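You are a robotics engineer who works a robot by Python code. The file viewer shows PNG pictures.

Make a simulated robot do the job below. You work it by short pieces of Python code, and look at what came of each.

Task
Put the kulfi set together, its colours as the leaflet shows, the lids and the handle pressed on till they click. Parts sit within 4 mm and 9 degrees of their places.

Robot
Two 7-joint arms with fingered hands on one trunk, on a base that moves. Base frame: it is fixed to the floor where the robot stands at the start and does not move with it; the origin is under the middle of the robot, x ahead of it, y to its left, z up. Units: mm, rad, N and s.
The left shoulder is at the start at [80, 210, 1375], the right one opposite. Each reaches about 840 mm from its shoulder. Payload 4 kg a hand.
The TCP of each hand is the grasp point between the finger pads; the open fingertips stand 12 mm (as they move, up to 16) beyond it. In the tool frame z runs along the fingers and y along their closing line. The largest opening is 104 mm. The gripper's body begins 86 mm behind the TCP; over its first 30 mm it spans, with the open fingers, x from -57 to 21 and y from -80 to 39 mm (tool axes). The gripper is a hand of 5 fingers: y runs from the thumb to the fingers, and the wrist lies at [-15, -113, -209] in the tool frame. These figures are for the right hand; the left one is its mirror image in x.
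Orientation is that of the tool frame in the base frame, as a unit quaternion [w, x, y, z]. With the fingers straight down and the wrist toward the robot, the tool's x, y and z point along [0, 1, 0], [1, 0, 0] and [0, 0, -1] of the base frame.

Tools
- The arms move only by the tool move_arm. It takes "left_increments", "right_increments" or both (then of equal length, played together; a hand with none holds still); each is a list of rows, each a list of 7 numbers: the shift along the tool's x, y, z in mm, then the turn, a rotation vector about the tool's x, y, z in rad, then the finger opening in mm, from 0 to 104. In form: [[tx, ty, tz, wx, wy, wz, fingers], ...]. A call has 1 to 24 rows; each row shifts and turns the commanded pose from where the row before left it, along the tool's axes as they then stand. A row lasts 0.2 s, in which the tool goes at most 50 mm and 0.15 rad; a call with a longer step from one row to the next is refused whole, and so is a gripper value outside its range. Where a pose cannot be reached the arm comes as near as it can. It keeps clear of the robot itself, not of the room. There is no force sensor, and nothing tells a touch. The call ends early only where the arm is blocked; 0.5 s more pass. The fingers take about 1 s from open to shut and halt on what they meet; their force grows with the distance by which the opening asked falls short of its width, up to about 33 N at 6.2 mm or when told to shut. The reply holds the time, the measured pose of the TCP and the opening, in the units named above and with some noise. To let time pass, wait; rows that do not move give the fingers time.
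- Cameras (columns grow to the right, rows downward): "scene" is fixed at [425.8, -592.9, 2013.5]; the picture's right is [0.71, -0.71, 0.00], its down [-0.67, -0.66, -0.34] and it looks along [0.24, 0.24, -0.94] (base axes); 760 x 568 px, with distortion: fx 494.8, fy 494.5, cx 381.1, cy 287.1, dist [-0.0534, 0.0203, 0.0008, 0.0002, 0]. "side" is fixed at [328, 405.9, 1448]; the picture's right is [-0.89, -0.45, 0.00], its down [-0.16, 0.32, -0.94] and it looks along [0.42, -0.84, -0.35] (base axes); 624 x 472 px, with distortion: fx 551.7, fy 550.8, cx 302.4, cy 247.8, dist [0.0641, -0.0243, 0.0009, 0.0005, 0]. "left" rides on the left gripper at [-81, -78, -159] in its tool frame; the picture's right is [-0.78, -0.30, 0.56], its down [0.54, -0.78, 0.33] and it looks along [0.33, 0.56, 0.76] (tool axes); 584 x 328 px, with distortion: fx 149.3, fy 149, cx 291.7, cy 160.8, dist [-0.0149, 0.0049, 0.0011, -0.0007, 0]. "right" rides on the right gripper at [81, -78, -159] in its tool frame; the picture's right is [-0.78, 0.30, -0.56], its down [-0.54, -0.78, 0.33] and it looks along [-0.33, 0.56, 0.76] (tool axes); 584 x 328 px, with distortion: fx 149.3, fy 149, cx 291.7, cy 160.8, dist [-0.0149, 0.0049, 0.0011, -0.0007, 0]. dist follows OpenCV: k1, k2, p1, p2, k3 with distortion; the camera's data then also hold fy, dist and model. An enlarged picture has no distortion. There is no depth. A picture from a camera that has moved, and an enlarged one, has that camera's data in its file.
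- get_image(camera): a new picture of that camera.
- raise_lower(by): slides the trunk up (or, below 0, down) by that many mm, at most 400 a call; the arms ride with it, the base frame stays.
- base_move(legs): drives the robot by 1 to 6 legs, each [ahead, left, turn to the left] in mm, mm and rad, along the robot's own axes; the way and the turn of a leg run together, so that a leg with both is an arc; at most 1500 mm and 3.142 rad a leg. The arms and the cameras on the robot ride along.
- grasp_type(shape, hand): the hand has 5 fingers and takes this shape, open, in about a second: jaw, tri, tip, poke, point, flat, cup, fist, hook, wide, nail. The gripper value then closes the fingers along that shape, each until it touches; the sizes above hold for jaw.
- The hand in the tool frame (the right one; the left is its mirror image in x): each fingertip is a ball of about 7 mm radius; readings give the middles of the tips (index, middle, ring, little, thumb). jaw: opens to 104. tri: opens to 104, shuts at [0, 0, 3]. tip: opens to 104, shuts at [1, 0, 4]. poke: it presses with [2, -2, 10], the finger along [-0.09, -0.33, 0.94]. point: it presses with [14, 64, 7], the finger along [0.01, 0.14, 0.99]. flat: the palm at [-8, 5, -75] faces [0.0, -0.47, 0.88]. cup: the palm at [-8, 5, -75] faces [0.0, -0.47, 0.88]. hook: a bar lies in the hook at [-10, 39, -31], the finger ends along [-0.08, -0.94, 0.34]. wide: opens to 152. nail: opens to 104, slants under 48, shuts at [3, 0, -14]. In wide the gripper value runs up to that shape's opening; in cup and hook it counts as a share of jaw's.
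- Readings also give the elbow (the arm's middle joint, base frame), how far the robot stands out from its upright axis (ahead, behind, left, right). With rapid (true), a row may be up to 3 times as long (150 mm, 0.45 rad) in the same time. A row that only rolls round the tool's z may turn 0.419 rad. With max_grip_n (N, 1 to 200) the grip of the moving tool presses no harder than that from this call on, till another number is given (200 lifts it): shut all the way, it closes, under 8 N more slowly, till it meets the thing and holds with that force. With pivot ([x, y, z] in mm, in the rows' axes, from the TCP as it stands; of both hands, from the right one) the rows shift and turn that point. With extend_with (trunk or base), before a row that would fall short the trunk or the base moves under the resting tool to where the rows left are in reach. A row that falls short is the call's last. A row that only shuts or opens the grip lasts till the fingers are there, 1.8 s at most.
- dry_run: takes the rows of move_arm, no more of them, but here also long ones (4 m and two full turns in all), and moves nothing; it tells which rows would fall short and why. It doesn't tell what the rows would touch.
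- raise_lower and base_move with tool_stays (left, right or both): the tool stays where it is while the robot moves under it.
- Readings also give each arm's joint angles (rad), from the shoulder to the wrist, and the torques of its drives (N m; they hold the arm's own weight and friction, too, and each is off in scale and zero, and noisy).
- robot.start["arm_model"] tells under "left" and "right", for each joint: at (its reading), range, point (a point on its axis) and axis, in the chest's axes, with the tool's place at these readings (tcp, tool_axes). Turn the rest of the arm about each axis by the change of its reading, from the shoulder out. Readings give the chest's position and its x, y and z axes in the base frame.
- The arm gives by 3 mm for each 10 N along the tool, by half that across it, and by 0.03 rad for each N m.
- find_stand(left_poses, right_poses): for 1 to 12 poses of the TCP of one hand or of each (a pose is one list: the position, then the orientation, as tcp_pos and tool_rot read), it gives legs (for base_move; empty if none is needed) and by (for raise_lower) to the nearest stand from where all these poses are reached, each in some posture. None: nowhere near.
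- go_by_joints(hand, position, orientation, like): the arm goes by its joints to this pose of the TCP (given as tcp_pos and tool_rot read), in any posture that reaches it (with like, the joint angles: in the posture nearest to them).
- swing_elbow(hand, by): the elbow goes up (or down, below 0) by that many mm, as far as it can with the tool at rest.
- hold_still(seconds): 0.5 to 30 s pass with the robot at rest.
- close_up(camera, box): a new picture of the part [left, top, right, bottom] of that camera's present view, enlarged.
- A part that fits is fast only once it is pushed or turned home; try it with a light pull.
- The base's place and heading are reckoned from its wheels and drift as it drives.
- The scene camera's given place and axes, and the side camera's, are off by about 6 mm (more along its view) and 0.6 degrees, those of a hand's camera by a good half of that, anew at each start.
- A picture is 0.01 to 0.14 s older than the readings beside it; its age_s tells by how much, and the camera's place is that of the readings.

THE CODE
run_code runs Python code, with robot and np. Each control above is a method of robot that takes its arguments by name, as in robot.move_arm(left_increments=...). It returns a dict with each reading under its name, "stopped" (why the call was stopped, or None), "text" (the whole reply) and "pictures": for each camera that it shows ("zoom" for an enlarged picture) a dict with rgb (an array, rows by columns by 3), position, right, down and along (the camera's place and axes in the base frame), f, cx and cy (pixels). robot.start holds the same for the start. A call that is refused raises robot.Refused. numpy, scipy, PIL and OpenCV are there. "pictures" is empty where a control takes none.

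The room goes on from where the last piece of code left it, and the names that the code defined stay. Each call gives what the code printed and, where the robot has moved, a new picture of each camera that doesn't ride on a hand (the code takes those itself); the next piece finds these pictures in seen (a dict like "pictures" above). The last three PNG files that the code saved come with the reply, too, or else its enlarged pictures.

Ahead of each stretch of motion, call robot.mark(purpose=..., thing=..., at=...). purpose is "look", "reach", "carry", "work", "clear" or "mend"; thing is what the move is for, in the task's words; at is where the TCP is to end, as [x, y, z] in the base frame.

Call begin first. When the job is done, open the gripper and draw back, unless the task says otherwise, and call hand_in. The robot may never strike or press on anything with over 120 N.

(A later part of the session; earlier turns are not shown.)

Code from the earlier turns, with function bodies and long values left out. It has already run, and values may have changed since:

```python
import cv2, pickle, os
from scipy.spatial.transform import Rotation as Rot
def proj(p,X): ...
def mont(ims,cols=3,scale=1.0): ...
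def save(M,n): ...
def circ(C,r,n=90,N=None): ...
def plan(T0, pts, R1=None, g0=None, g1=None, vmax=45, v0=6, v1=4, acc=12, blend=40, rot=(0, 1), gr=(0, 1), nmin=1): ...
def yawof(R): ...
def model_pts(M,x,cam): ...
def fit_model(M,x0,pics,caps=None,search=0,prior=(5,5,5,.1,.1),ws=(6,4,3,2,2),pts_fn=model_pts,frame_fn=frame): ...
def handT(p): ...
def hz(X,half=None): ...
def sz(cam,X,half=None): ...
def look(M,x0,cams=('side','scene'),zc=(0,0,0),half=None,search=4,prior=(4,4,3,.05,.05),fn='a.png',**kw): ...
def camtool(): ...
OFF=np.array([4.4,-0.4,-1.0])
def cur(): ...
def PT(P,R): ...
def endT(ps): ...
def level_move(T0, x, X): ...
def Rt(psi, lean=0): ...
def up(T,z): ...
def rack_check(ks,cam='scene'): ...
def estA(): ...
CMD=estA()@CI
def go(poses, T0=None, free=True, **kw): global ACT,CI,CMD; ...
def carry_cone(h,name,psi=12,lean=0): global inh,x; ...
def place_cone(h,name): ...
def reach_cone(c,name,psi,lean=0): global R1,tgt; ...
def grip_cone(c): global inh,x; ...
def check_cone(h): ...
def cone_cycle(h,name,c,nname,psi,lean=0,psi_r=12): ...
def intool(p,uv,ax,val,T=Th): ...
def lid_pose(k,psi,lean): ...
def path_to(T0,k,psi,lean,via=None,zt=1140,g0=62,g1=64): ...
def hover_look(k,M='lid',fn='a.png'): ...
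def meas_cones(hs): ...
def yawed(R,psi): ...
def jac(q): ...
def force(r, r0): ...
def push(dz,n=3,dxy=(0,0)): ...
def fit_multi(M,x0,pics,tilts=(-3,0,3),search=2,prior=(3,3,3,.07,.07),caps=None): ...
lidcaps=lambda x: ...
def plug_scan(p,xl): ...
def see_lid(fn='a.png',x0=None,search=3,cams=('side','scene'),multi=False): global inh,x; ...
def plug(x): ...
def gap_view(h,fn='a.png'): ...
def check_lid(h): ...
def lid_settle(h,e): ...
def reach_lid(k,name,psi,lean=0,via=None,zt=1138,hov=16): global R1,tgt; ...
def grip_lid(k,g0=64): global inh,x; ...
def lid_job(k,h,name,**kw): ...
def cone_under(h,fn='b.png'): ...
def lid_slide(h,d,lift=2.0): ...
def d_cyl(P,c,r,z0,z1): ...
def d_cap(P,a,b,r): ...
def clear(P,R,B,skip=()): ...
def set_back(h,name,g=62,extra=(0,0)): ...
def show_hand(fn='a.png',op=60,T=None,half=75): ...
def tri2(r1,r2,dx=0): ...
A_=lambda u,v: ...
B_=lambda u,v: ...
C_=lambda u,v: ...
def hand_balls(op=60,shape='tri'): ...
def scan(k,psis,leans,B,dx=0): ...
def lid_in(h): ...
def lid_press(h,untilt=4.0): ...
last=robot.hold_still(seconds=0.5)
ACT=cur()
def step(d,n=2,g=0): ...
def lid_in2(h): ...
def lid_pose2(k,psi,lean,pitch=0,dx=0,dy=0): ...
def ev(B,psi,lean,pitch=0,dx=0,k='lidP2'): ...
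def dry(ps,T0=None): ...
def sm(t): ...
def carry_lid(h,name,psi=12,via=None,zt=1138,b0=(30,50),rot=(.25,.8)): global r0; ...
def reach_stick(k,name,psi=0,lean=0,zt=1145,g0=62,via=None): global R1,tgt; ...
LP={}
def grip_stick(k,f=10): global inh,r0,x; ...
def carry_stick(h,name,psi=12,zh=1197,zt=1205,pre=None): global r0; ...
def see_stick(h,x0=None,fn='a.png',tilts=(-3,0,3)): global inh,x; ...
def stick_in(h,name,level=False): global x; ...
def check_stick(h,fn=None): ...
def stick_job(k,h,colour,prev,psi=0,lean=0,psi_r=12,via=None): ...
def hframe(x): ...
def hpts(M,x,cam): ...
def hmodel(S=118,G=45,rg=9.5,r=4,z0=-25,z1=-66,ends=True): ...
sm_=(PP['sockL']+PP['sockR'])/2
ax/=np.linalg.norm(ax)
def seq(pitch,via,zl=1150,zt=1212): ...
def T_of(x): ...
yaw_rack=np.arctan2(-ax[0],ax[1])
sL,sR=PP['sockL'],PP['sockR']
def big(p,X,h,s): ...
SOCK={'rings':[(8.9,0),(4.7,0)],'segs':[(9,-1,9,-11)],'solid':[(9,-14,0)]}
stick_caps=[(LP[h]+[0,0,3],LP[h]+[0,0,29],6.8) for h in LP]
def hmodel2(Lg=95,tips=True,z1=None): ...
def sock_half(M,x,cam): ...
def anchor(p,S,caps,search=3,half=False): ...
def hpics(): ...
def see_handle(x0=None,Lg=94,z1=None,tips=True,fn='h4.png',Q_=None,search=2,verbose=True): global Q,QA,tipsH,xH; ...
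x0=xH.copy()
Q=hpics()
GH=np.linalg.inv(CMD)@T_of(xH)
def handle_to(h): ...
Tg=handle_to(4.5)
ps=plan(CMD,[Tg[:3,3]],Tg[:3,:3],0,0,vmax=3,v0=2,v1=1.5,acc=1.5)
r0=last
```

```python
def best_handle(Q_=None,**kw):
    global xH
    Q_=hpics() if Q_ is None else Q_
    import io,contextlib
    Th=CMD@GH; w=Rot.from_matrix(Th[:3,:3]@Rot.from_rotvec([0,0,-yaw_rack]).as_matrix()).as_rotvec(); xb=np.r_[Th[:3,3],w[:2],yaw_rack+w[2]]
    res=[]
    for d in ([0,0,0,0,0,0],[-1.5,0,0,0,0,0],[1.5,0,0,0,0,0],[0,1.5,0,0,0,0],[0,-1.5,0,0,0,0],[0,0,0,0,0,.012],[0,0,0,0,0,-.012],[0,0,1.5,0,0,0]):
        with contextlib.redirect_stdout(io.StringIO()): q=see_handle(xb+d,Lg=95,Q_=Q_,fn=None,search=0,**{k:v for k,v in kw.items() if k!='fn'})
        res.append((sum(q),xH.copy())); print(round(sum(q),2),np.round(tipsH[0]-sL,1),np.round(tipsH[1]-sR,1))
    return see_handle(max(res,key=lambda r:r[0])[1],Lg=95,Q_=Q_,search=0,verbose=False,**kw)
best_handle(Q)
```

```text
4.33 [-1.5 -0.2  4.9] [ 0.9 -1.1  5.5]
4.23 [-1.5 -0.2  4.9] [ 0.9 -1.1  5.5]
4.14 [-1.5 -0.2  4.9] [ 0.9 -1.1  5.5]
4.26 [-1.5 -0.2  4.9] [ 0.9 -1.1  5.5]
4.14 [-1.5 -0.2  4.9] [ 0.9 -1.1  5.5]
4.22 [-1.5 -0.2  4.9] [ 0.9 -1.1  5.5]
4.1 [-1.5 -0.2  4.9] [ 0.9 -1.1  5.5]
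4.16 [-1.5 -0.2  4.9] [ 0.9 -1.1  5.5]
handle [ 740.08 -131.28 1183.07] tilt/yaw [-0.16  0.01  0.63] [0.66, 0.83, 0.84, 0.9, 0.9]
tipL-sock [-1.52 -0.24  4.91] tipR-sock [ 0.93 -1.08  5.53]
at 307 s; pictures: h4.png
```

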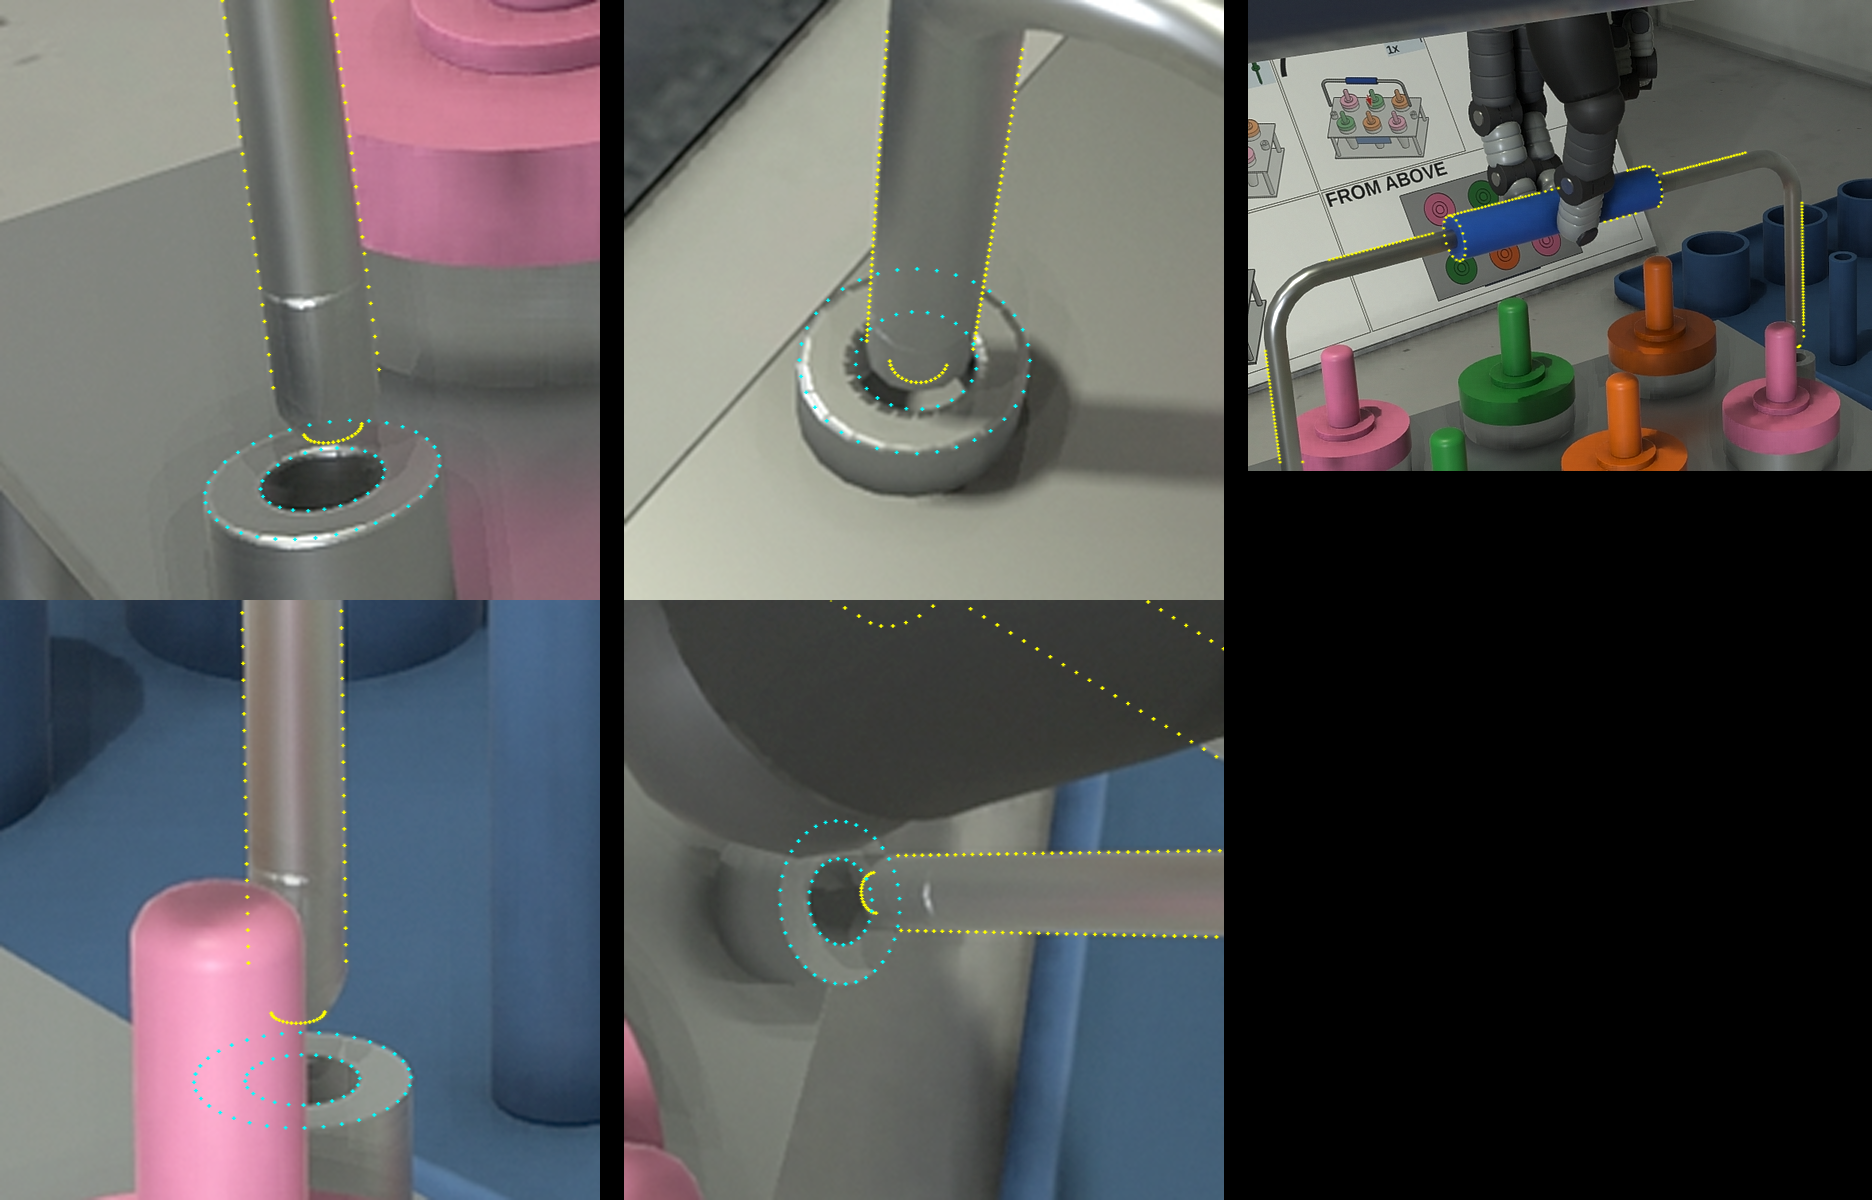

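```python
GH=np.linalg.inv(CMD)@T_of(xH)
T1=handle_to(3.0); Rg=yawed(CMD[:3,:3],yawof(CMD[:3,:3])-0.5); P1=np.r_[CMD[:2,3]+[0.3,0.66],T1[2,3]]
ps=[(P1,Rg,0),(P1-[0,0,2.5],Rg,0),(P1-[0,0,5],Rg,0),(P1-[0,0,8],Rg,0)]
go(ps,free=False); print('F',force(last,r0))
best_handle(tips=False,z1=-84)
```

```text
t 307.9 stop None tcpW [ 740.3 -130.4 1176.2] tray [ 744.54  103.41 1176.2 ] yaw -5.5 zax [-0.004, 0.031, -1.0] w 10.6 elbow [ 680. -204. 1362.] chest 1444.5
   q [0.354, 1.293, -1.541, 1.737, 0.67, -1.728, 1.714] tq [0.14, 13.45, 4.62, 2.55, -1.11, -0.14, 0.12]
   tips [[5.8, 13.5, 4.0], [-8.4, 13.5, 3.2], [-25.9, -3.9, -64.7], [-37.3, -5.5, -70.7], [-1.3, -13.3, 2.8]]
   actual-cmd [ 0.77 -0.43 -0.54] [0.09 0.13 0.18] act [ 740.68 -131.29 1176.41]
F [-0.    0.12 -0.03]
4.24 [-0.7  0.5 -6.3] [ 0.9  0.  -5.5]
4.19 [-0.7  0.5 -6.3] [ 0.9  0.  -5.5]
4.22 [-0.7  0.5 -6.3] [ 0.9  0.  -5.5]
4.06 [-0.7  0.5 -6.3] [ 0.8  0.1 -5.5]
4.18 [-0.7  0.5 -6.3] [ 0.9 -0.  -5.5]
4.21 [-0.7  0.5 -6.3] [ 0.8  0.1 -5.5]
4.19 [-0.6  0.5 -6.3] [ 0.8  0.1 -5.5]
4.2 [-0.7  0.5 -6.3] [ 0.9  0.  -5.5]
handle [ 740.03 -130.13 1171.94] tilt/yaw [-0.29 -0.24  0.41] [0.63, 0.85, 0.84, 0.93, 0.91]
tipL-sock [-0.76  0.5  -6.26] tipR-sock [ 0.87  0.04 -5.56]
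at 308 s; pictures: scene, side, h4.png
```

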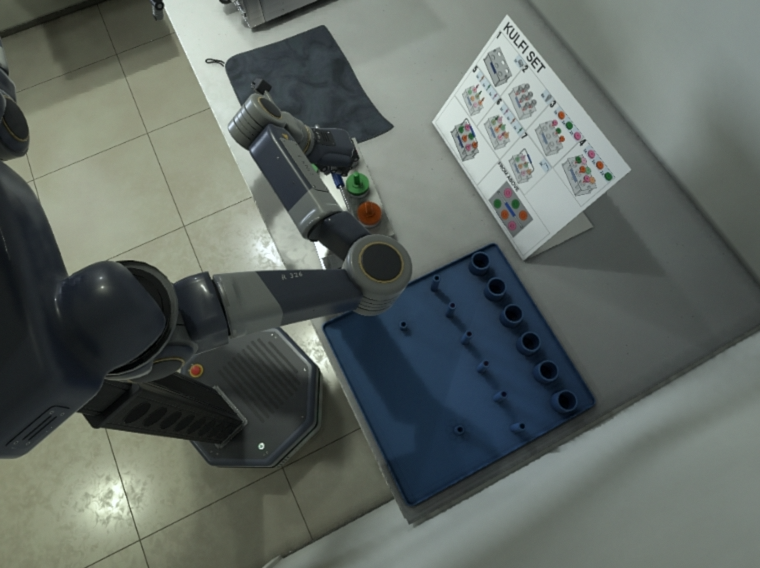

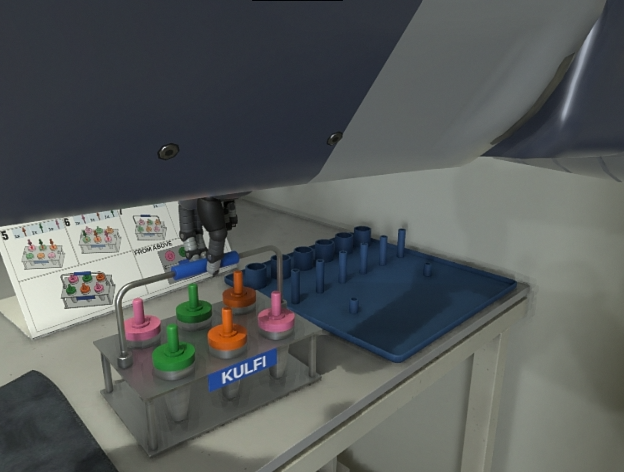

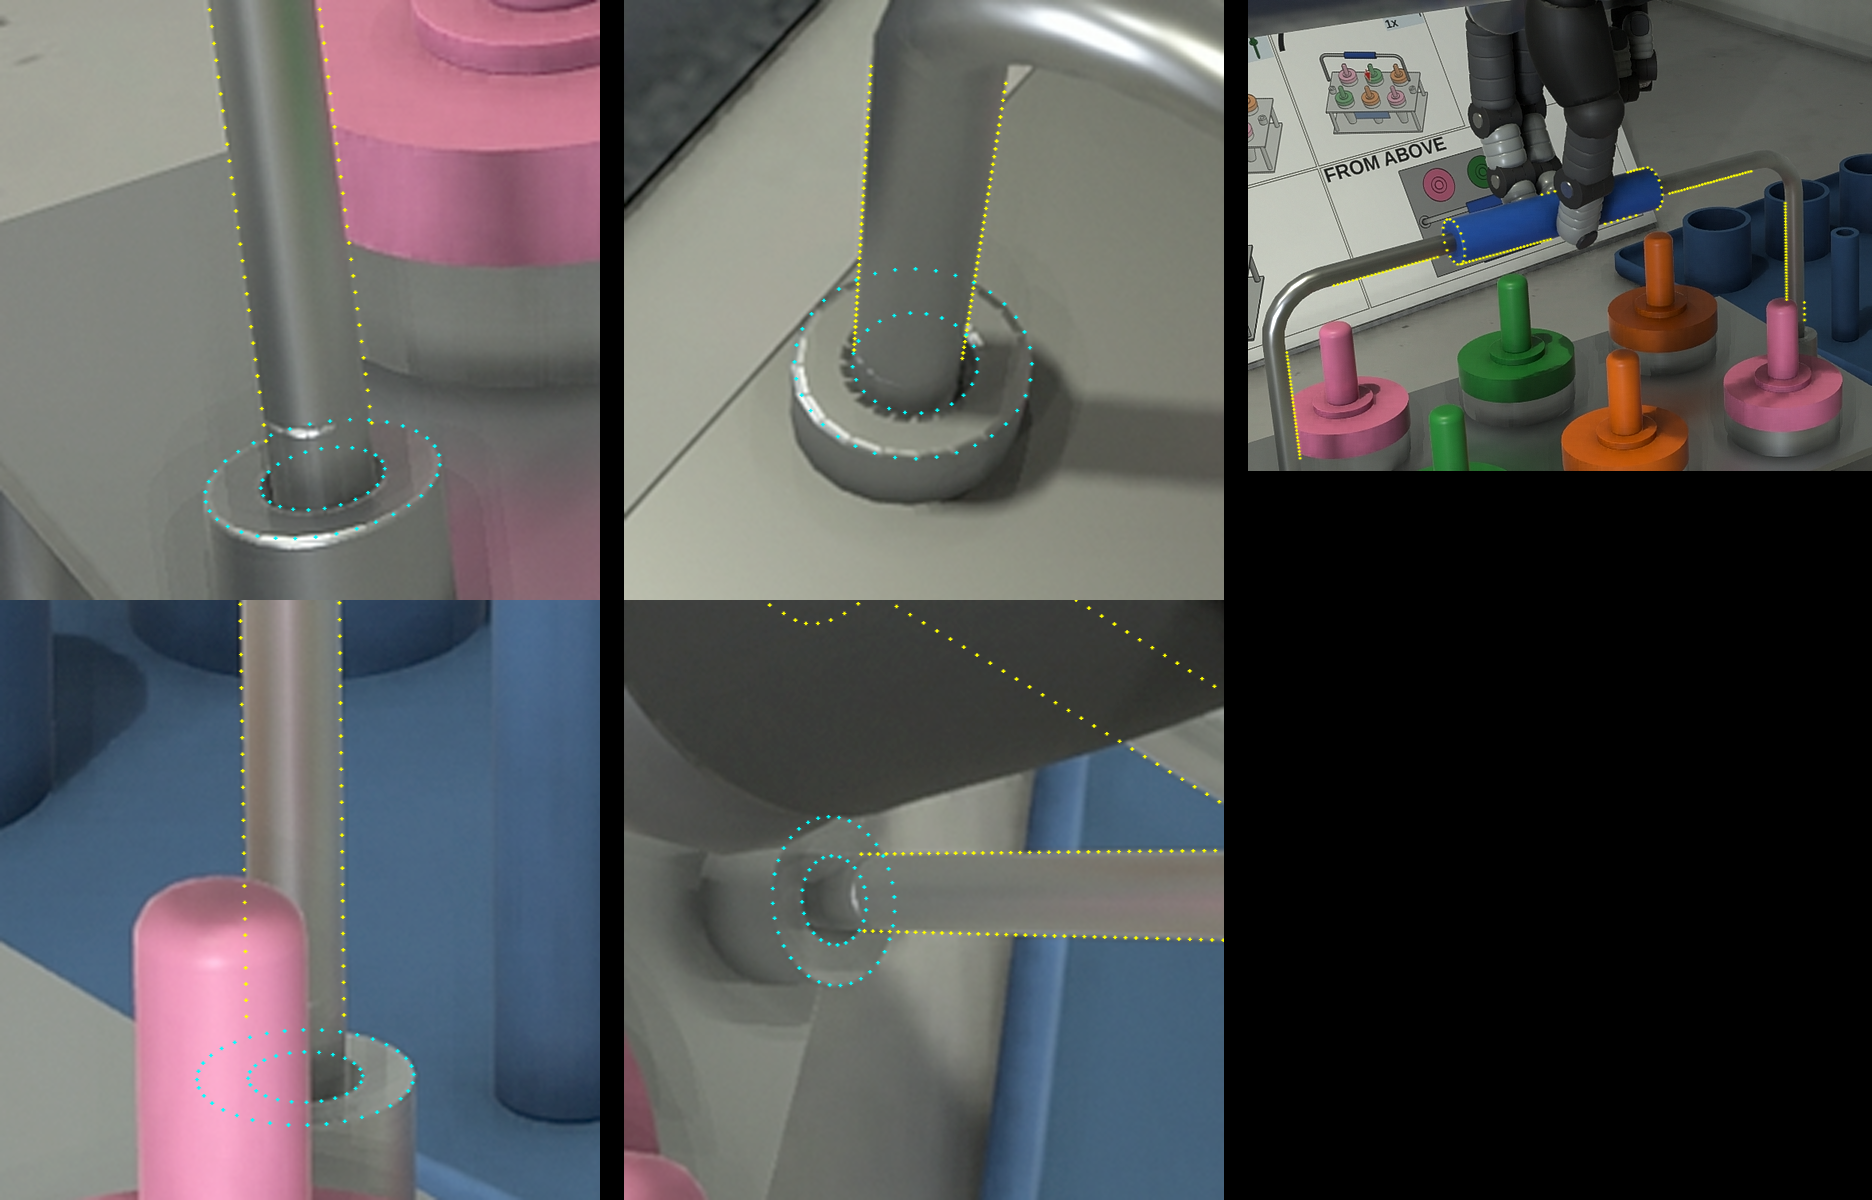

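```python
robot.mark(purpose='work',thing='the handle',at=list(CMD[:3,3]-[0,0,8]-OFF))
r0=last; z_free=CMD[2,3]; GH=np.linalg.inv(CMD)@T_of(xH)
d=np.array([0,0,-20.]); go([(CMD[:3,3]+d*(i+1)/6,CMD[:3,:3],0) for i in range(6)],free=False); print('F',force(last,r0))
x1=xH.copy(); x1[2]-=5
see_handle(x1,Lg=95,tips=False,z1=-79,search=3)
print('in hand',(np.linalg.inv(ACT)@T_of(xH))[:3,3],'was',GH[:3,3])
```

```text
t 309.6 stop None tcpW [ 737.3 -129.7 1152.5] tray [ 741.47  103.15 1152.5 ] yaw -5.3 zax [-0.006, 0.032, -0.999] w 10.0 elbow [ 677. -206. 1353.] chest 1443.1
   q [0.36, 1.262, -1.599, 1.728, 0.635, -1.688, 1.744] tq [1.37, 16.39, 6.0, 2.3, -2.74, -0.05, 0.17]
   tips [[7.1, 7.2, 1.6], [-9.7, 5.3, -0.2], [-25.9, -3.9, -64.7], [-37.3, -5.5, -70.7], [-0.6, -3.7, 0.0]]
   actual-cmd [-2.14  0.8  -4.69] [0.03 0.35 0.19] act [ 737.77 -130.05 1152.27]
F [-4.17  0.93 -5.04]
sL anchor [ 0.   -0.1   0.12] 0.69
sR anchor [0.08 0.04 0.  ] 0.97
hL anchor [0.54 0.17 0.21] 0.76
hR anchor [ 0.99  0.25 -0.26] 0.86
handle [ 740.25 -130.71 1164.05] tilt/yaw [-0.06 -0.13  0.35] [0.8, 0.86, 0.9, 0.71, 0.9]
tipL-sock [ -0.61   0.25 -13.81] tipR-sock [  0.81  -0.11 -13.79]
in hand [  0.69   2.35 -11.8 ] was [ 0.56 -0.12  5.04]
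at 310 s; pictures: scene, side, h4.png
```

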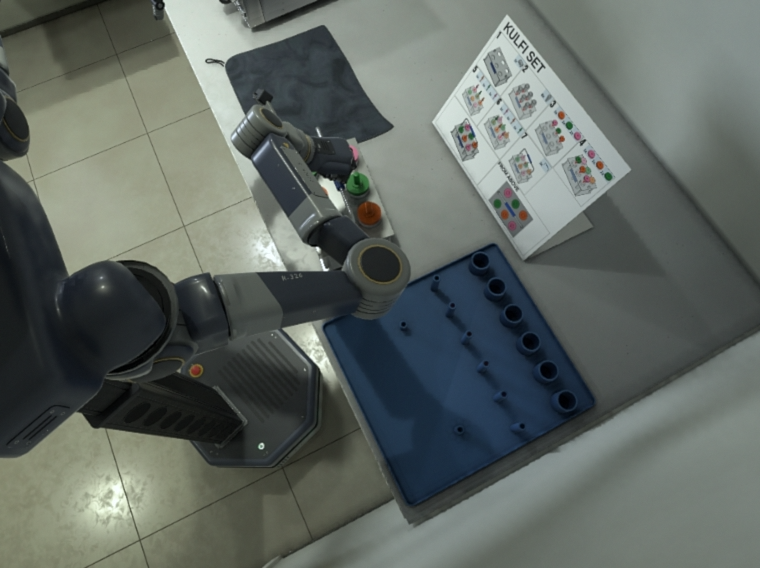

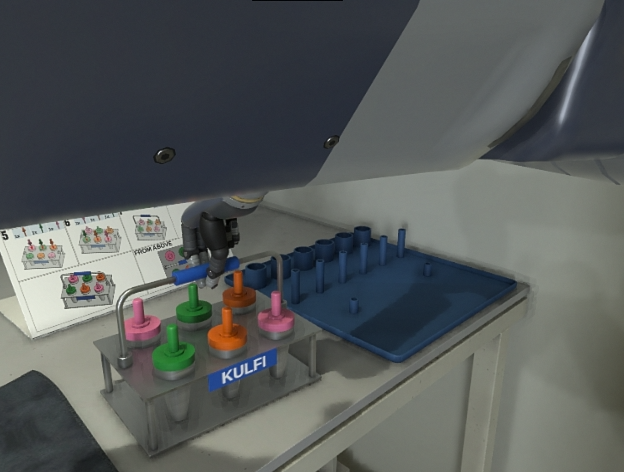

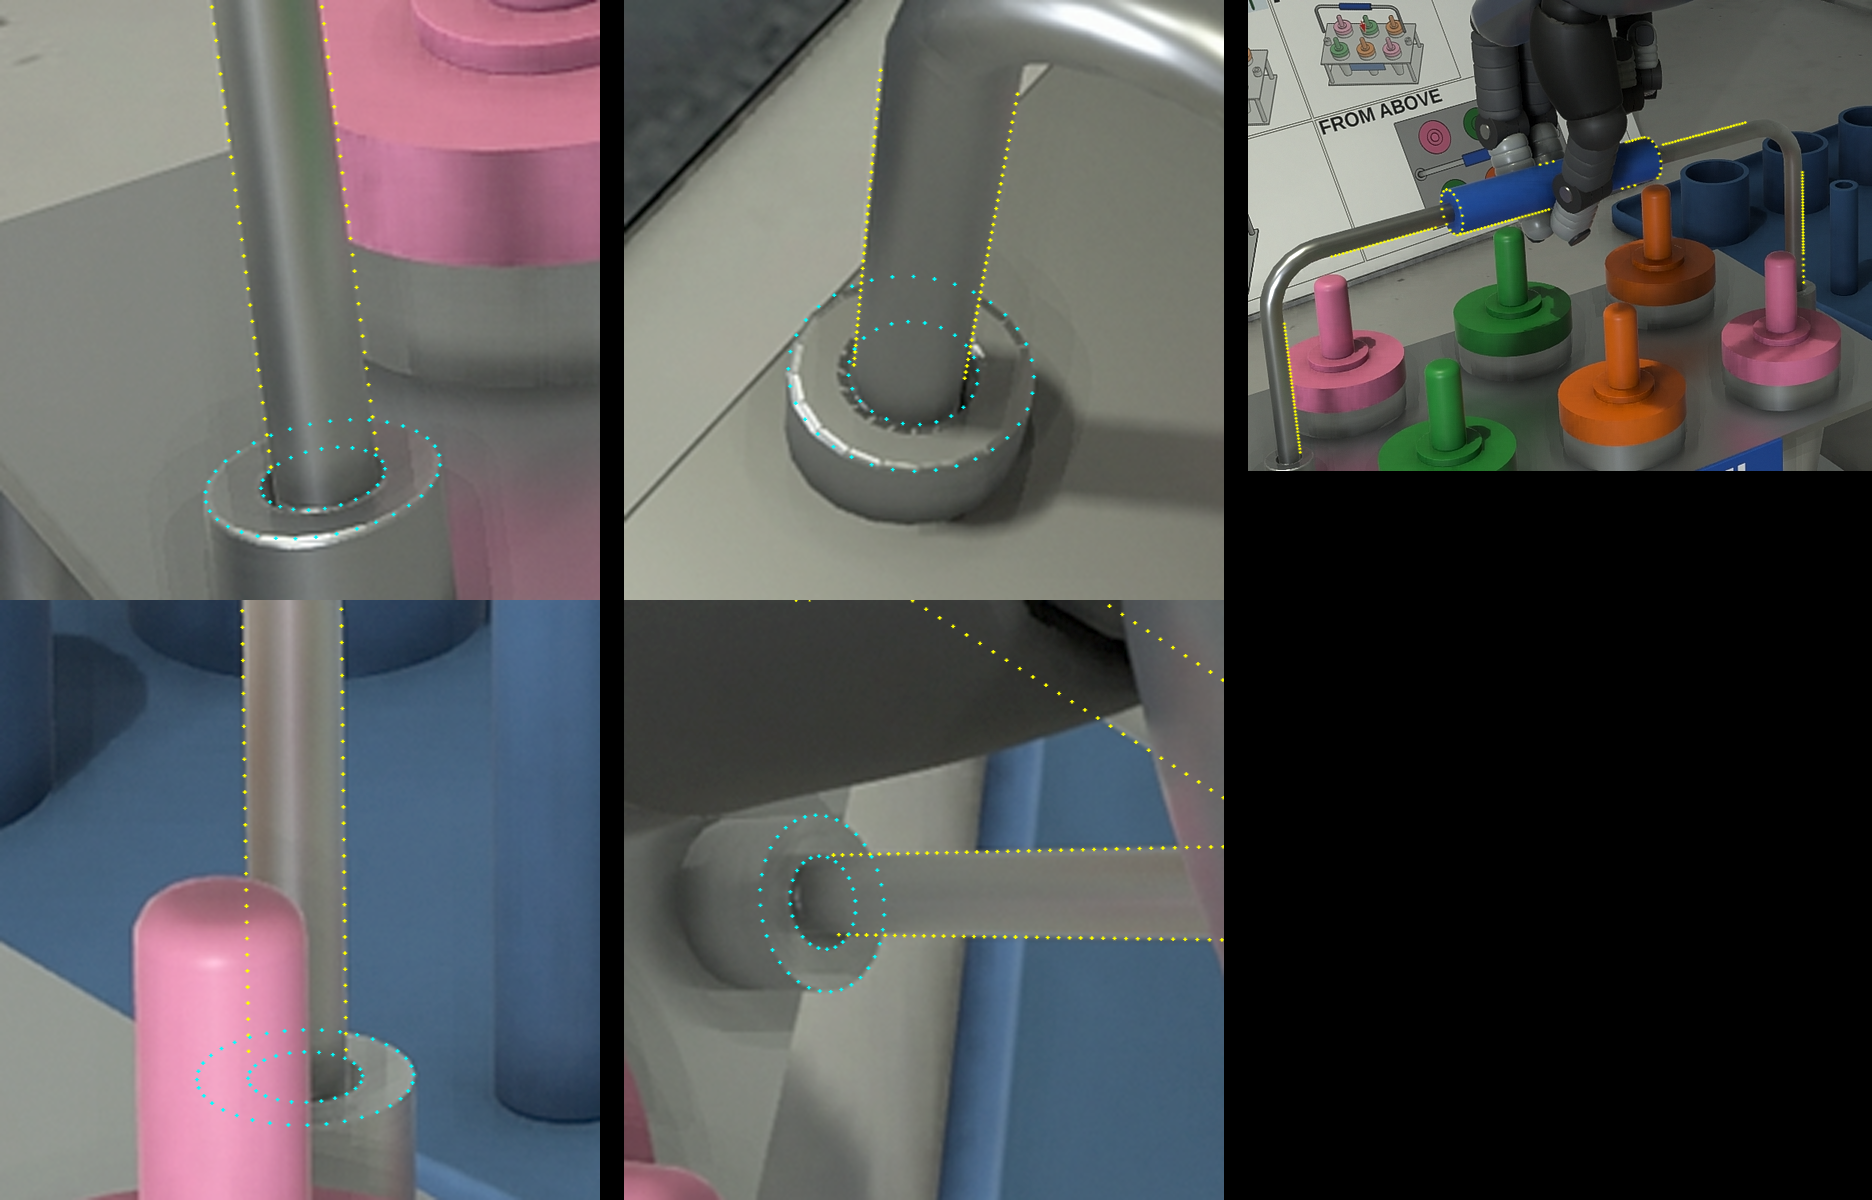

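```python
xH_home=xH.copy(); z_home=CMD[2,3]
d=np.array([-2.0,0.7,4.0]); go([(CMD[:3,3]+d*(i+1)/3,CMD[:3,:3],0) for i in range(3)],free=False); print('F',force(last,r0))
see_handle(xH_home,Lg=95,tips=False,z1=-79,search=2)
print('in hand',(np.linalg.inv(ACT)@T_of(xH))[:3,3])
```

```text
t 310.7 stop None tcpW [ 737.6 -130.2 1161.2] tray [ 741.91  102.77 1161.2 ] yaw -5.3 zax [-0.002, 0.032, -0.999] w 2.2 elbow [ 682. -207. 1354.] chest 1443.6
   q [0.36, 1.272, -1.581, 1.737, 0.642, -1.702, 1.738] tq [0.37, 13.98, 4.34, 2.49, -1.1, -0.07, -0.01]
   tips [[9.3, 6.4, 3.7], [-7.0, 3.1, 0.7], [-25.9, -3.9, -64.7], [-37.3, -5.5, -70.7], [1.6, 1.2, -0.6]]
   actual-cmd [-0.58  0.06  0.11] [ 0.06 -0.01  0.16] act [ 737.33 -130.09 1161.07]
F [-0.25  0.25 -0.14]
sL anchor [ 0.06  0.26 -0.23] 0.75
sR anchor [1.24 0.47 0.4 ] 1.0
hL anchor [-3.63  0.29 -1.39] 0.46
hR anchor [ 1.81  0.43 -0.41] 0.93
handle [ 740.07 -129.63 1161.38] tilt/yaw [1.72 2.07 0.38] [0.17, 0.42, 0.17, 0.1, 0.24]
tipL-sock [ -4.47   4.3  -14.91] tipR-sock [ -3.     3.93 -17.81]
in hand [ 1.52  2.33 -0.29]
at 311 s; pictures: scene, side, h4.png
```

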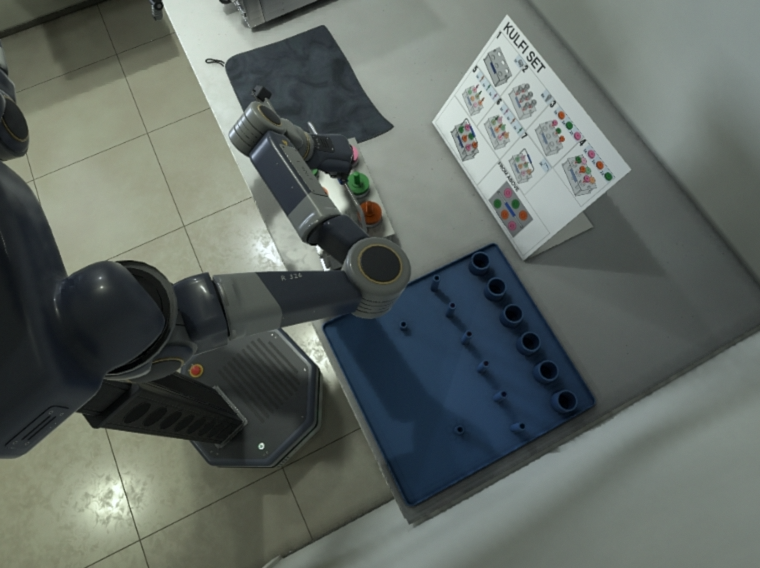

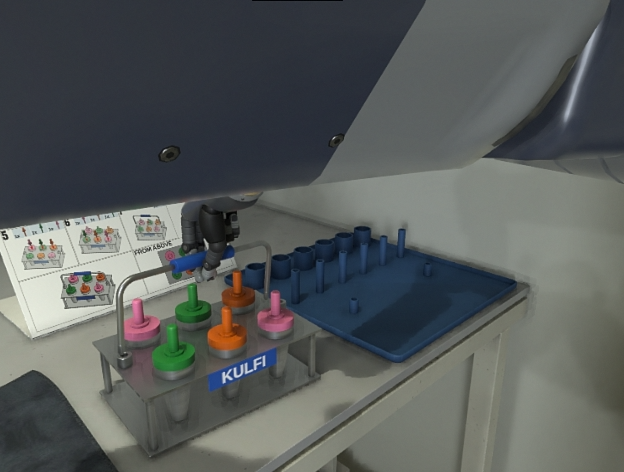

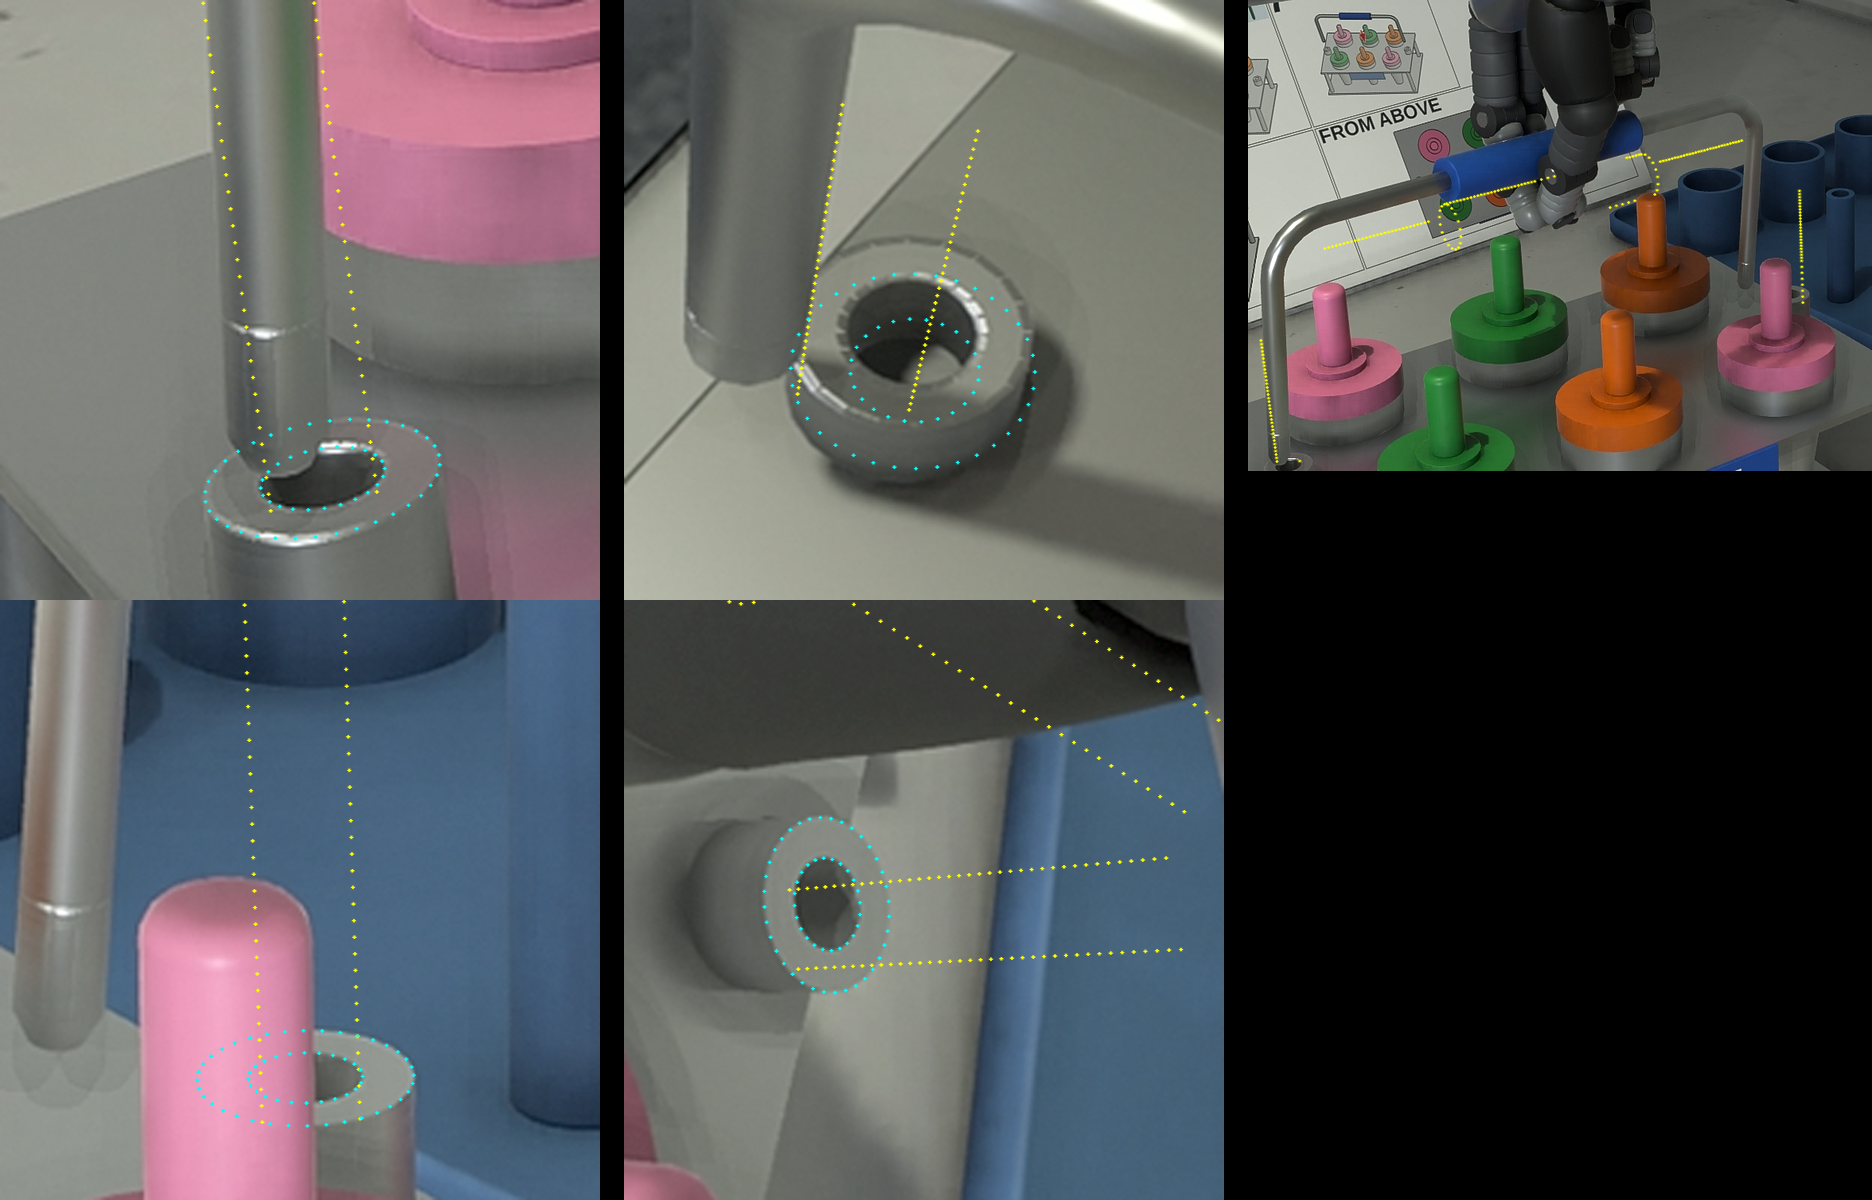

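```python
c=CMD[:3,3]+[0,0,15]
V=dict(sM=sz('side',c-[0,0,40],110),sG=sz('side',c,45),sL=sz('side',sL+[0,0,35],55),sR=sz('side',sR+[0,0,35],55),cM=sz('scene',c-[0,0,30],90),hL=hz(sL+[0,0,10],70)[0],hG=hz(c,45)[0],hR=hz(sR+[0,0,10],70)[0])
raw=robot.get_image(camera='right')['pictures']['right']['rgb']
g_=lambda im:(255*(im/255.)**.75).astype(np.uint8)
save(mont([g_(V[k]['rgb']) for k in ('sM','sG','cM','hL','hG','hR')],3,.85),'h5.png')
print(last['text'])
```

```text
t: 310.7
left_tcp_pos: [705.1, 173.5, 1405.2]
left_tool_rot: [0.0, 0.706, 0.708, -0.001]
left_width: 103.8
left_shape: jaw
left_fingertips: [[-5.2, 58.2, 3.1], [10.5, 59.0, 3.9], [28.2, 60.1, -0.8], [42.3, 56.8, -19.3], [0.5, -58.2, 2.2]]
left_joint angles: [1.059, 1.667, -0.937, 1.868, -1.763, 1.696, -2.389]
left_joint torques: [-1.89, 8.94, 4.74, -2.55, -0.7, -0.82, -0.09]
left_elbow: [449.1, 406.5, 1460.0]
right_tcp_pos: [733.2, -129.8, 1162.2]
right_tool_rot: [-0.014, 0.835, 0.55, 0.008]
right_width: 2.2
right_shape: tri
right_fingertips: [[9.3, 6.4, 3.7], [-7.0, 3.1, 0.7], [-25.9, -3.9, -64.7], [-37.3, -5.5, -70.7], [1.6, 1.2, -0.6]]
right_joint angles: [0.36, 1.272, -1.581, 1.737, 0.642, -1.702, 1.738]
right_joint torques: [0.37, 13.98, 4.34, 2.49, -1.1, -0.07, -0.01]
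right_elbow: [581.0, -406.1, 1354.7]
right joints allow a turn about the tool's z of: [1.571, -4.189]
trunk travel left (down, up): [-819.0, 21.0]
robot x, y, heading: [239.2, -76.6, 0.002]
stands out: [543.0, 270.0, 553.0, 389.0]
chest position: [241.3, -74.2, 1443.6]
chest axes: [[1.0, 0.003, -0.0023], [-0.003, 1.0, -0.0009], [0.0023, 0.0009, 1.0]]
at 311 s; pictures: h5.png
```

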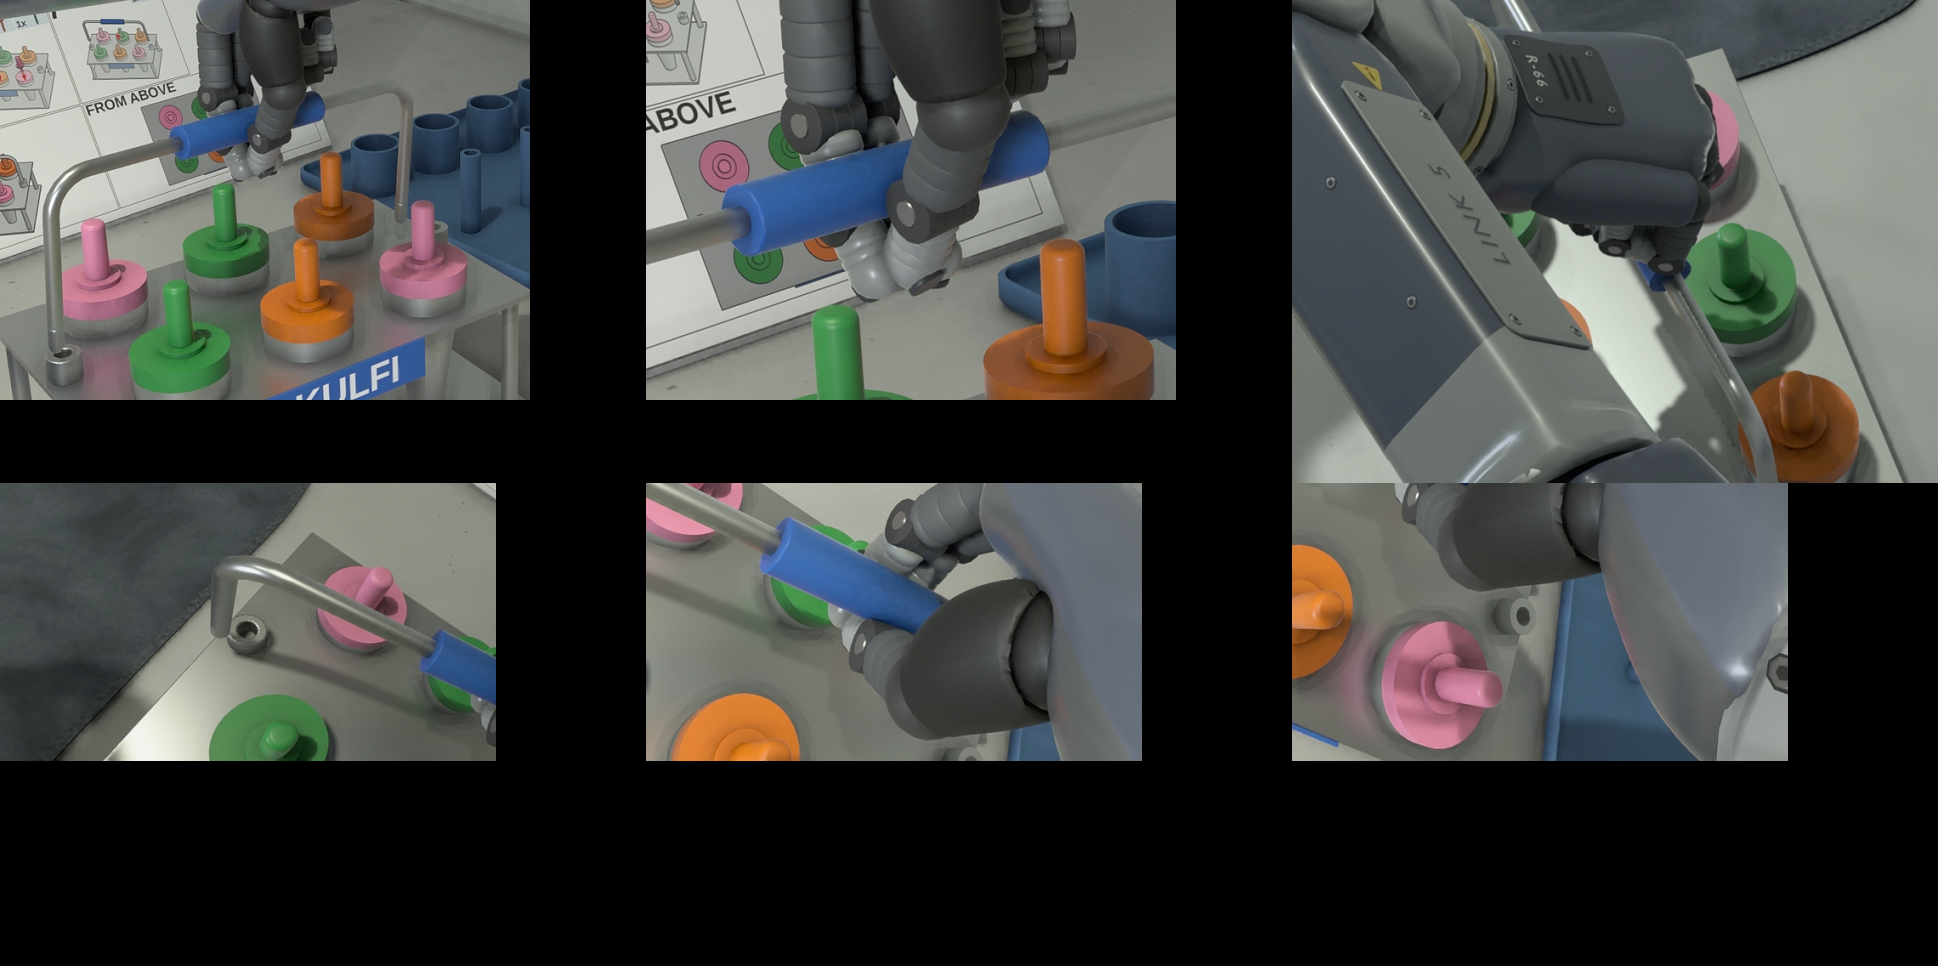

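```python
HM2=hmodel2(95,True)
Tc=CMD; w_=lambda v:(Tc@np.r_[v,1])[:3]
capsG=stick_caps+[(w_([0,0,2]),w_([0,-20,-22]),10),(w_([0,-20,-22]),w_([0,-28,-55]),13),(w_([0,-28,-55]),w_([0,-30,-90]),17),(w_([8,6,4]),w_([9,30,-30]),8),(w_([-8,4,2]),w_([-9,34,-30]),8)]
picsV=[V[k] for k in ('sM','sG','sL','sR','cM','hL')]
res=[]
for yw in (4,6,8):
    for roll in (-4,-1,2):
        for dx in (-2,2):
            x0=np.r_[741+dx,-128,1181,np.radians(roll)*ax[:2],yaw_rack+np.radians(yw)]
            xx,q,ims=fit_model(HM2,x0,picsV,capsG,search=0,prior=(8,8,8,.1,.1,.1),ws=(24,16,12,8,6,4,3,2,2),pts_fn=hpts,frame_fn=hframe); res.append((sum(q),xx,q,ims))
res.sort(key=lambda r:-r[0])
for r in res[:5]: print(round(r[0],2),r[1][:3],np.degrees(r[1][3:]-[0,0,yaw_rack]),r[2])
xx=res[0][1]; save(mont(res[0][3],3,.85),'h5.png')
Th=T_of(xx); print([(Th@np.r_[0,s*118,-95,1])[:3]-S for s,S in ((1,sL),(-1,sR))]); print(np.linalg.inv(CMD)@Th)
for h in LP: check_stick(h)
```

```text
3.95 [ 742.32 -128.09 1181.11] [ 1.58 -4.32  8.44] [0.93, 0.68, 0.73, 0.85, 0.19, 0.57]
3.94 [ 742.32 -128.09 1181.11] [ 1.58 -4.32  8.44] [0.93, 0.68, 0.72, 0.85, 0.2, 0.56]
3.94 [ 742.32 -128.09 1181.11] [ 1.58 -4.32  8.44] [0.93, 0.68, 0.73, 0.85, 0.19, 0.56]
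3.94 [ 742.32 -128.1  1181.1 ] [ 1.58 -4.31  8.44] [0.93, 0.68, 0.73, 0.85, 0.19, 0.56]
3.93 [ 742.32 -128.09 1181.11] [ 1.58 -4.32  8.44] [0.93, 0.68, 0.72, 0.85, 0.19, 0.56]
[array([-7.42, 11.35,  9.2 ]), array([25.62, -0.54, -2.07])]
[[  0.12   0.99  -0.03   4.23]
 [  0.99  -0.12  -0.07   3.01]
 [ -0.07  -0.02  -1.   -20.07]
 [  0.     0.     0.     1.  ]]
stick on hBL [ 3.66 -1.57  0.97] [-1.65 -0.04] [0.62, 0.24]
stick on hBM [-0.2   0.69  2.84] [0.21 0.84] [0.7, 0.82]
stick on hBR [1.38 0.89 3.18] [-0.09 -0.7 ] [0.72, 0.73]
stick on hFL [-0.06 -0.97  2.76] [-1.25 -0.43] [0.7, 0.12]
stick on hFM [-1.48  1.59  4.28] [-0.38 -0.97] [0.67, 0.09]
stick on hFR [-0.    0.85  3.91] [ 0.64 -0.59] [0.63, 0.24]
at 311 s; pictures: h5.png
```

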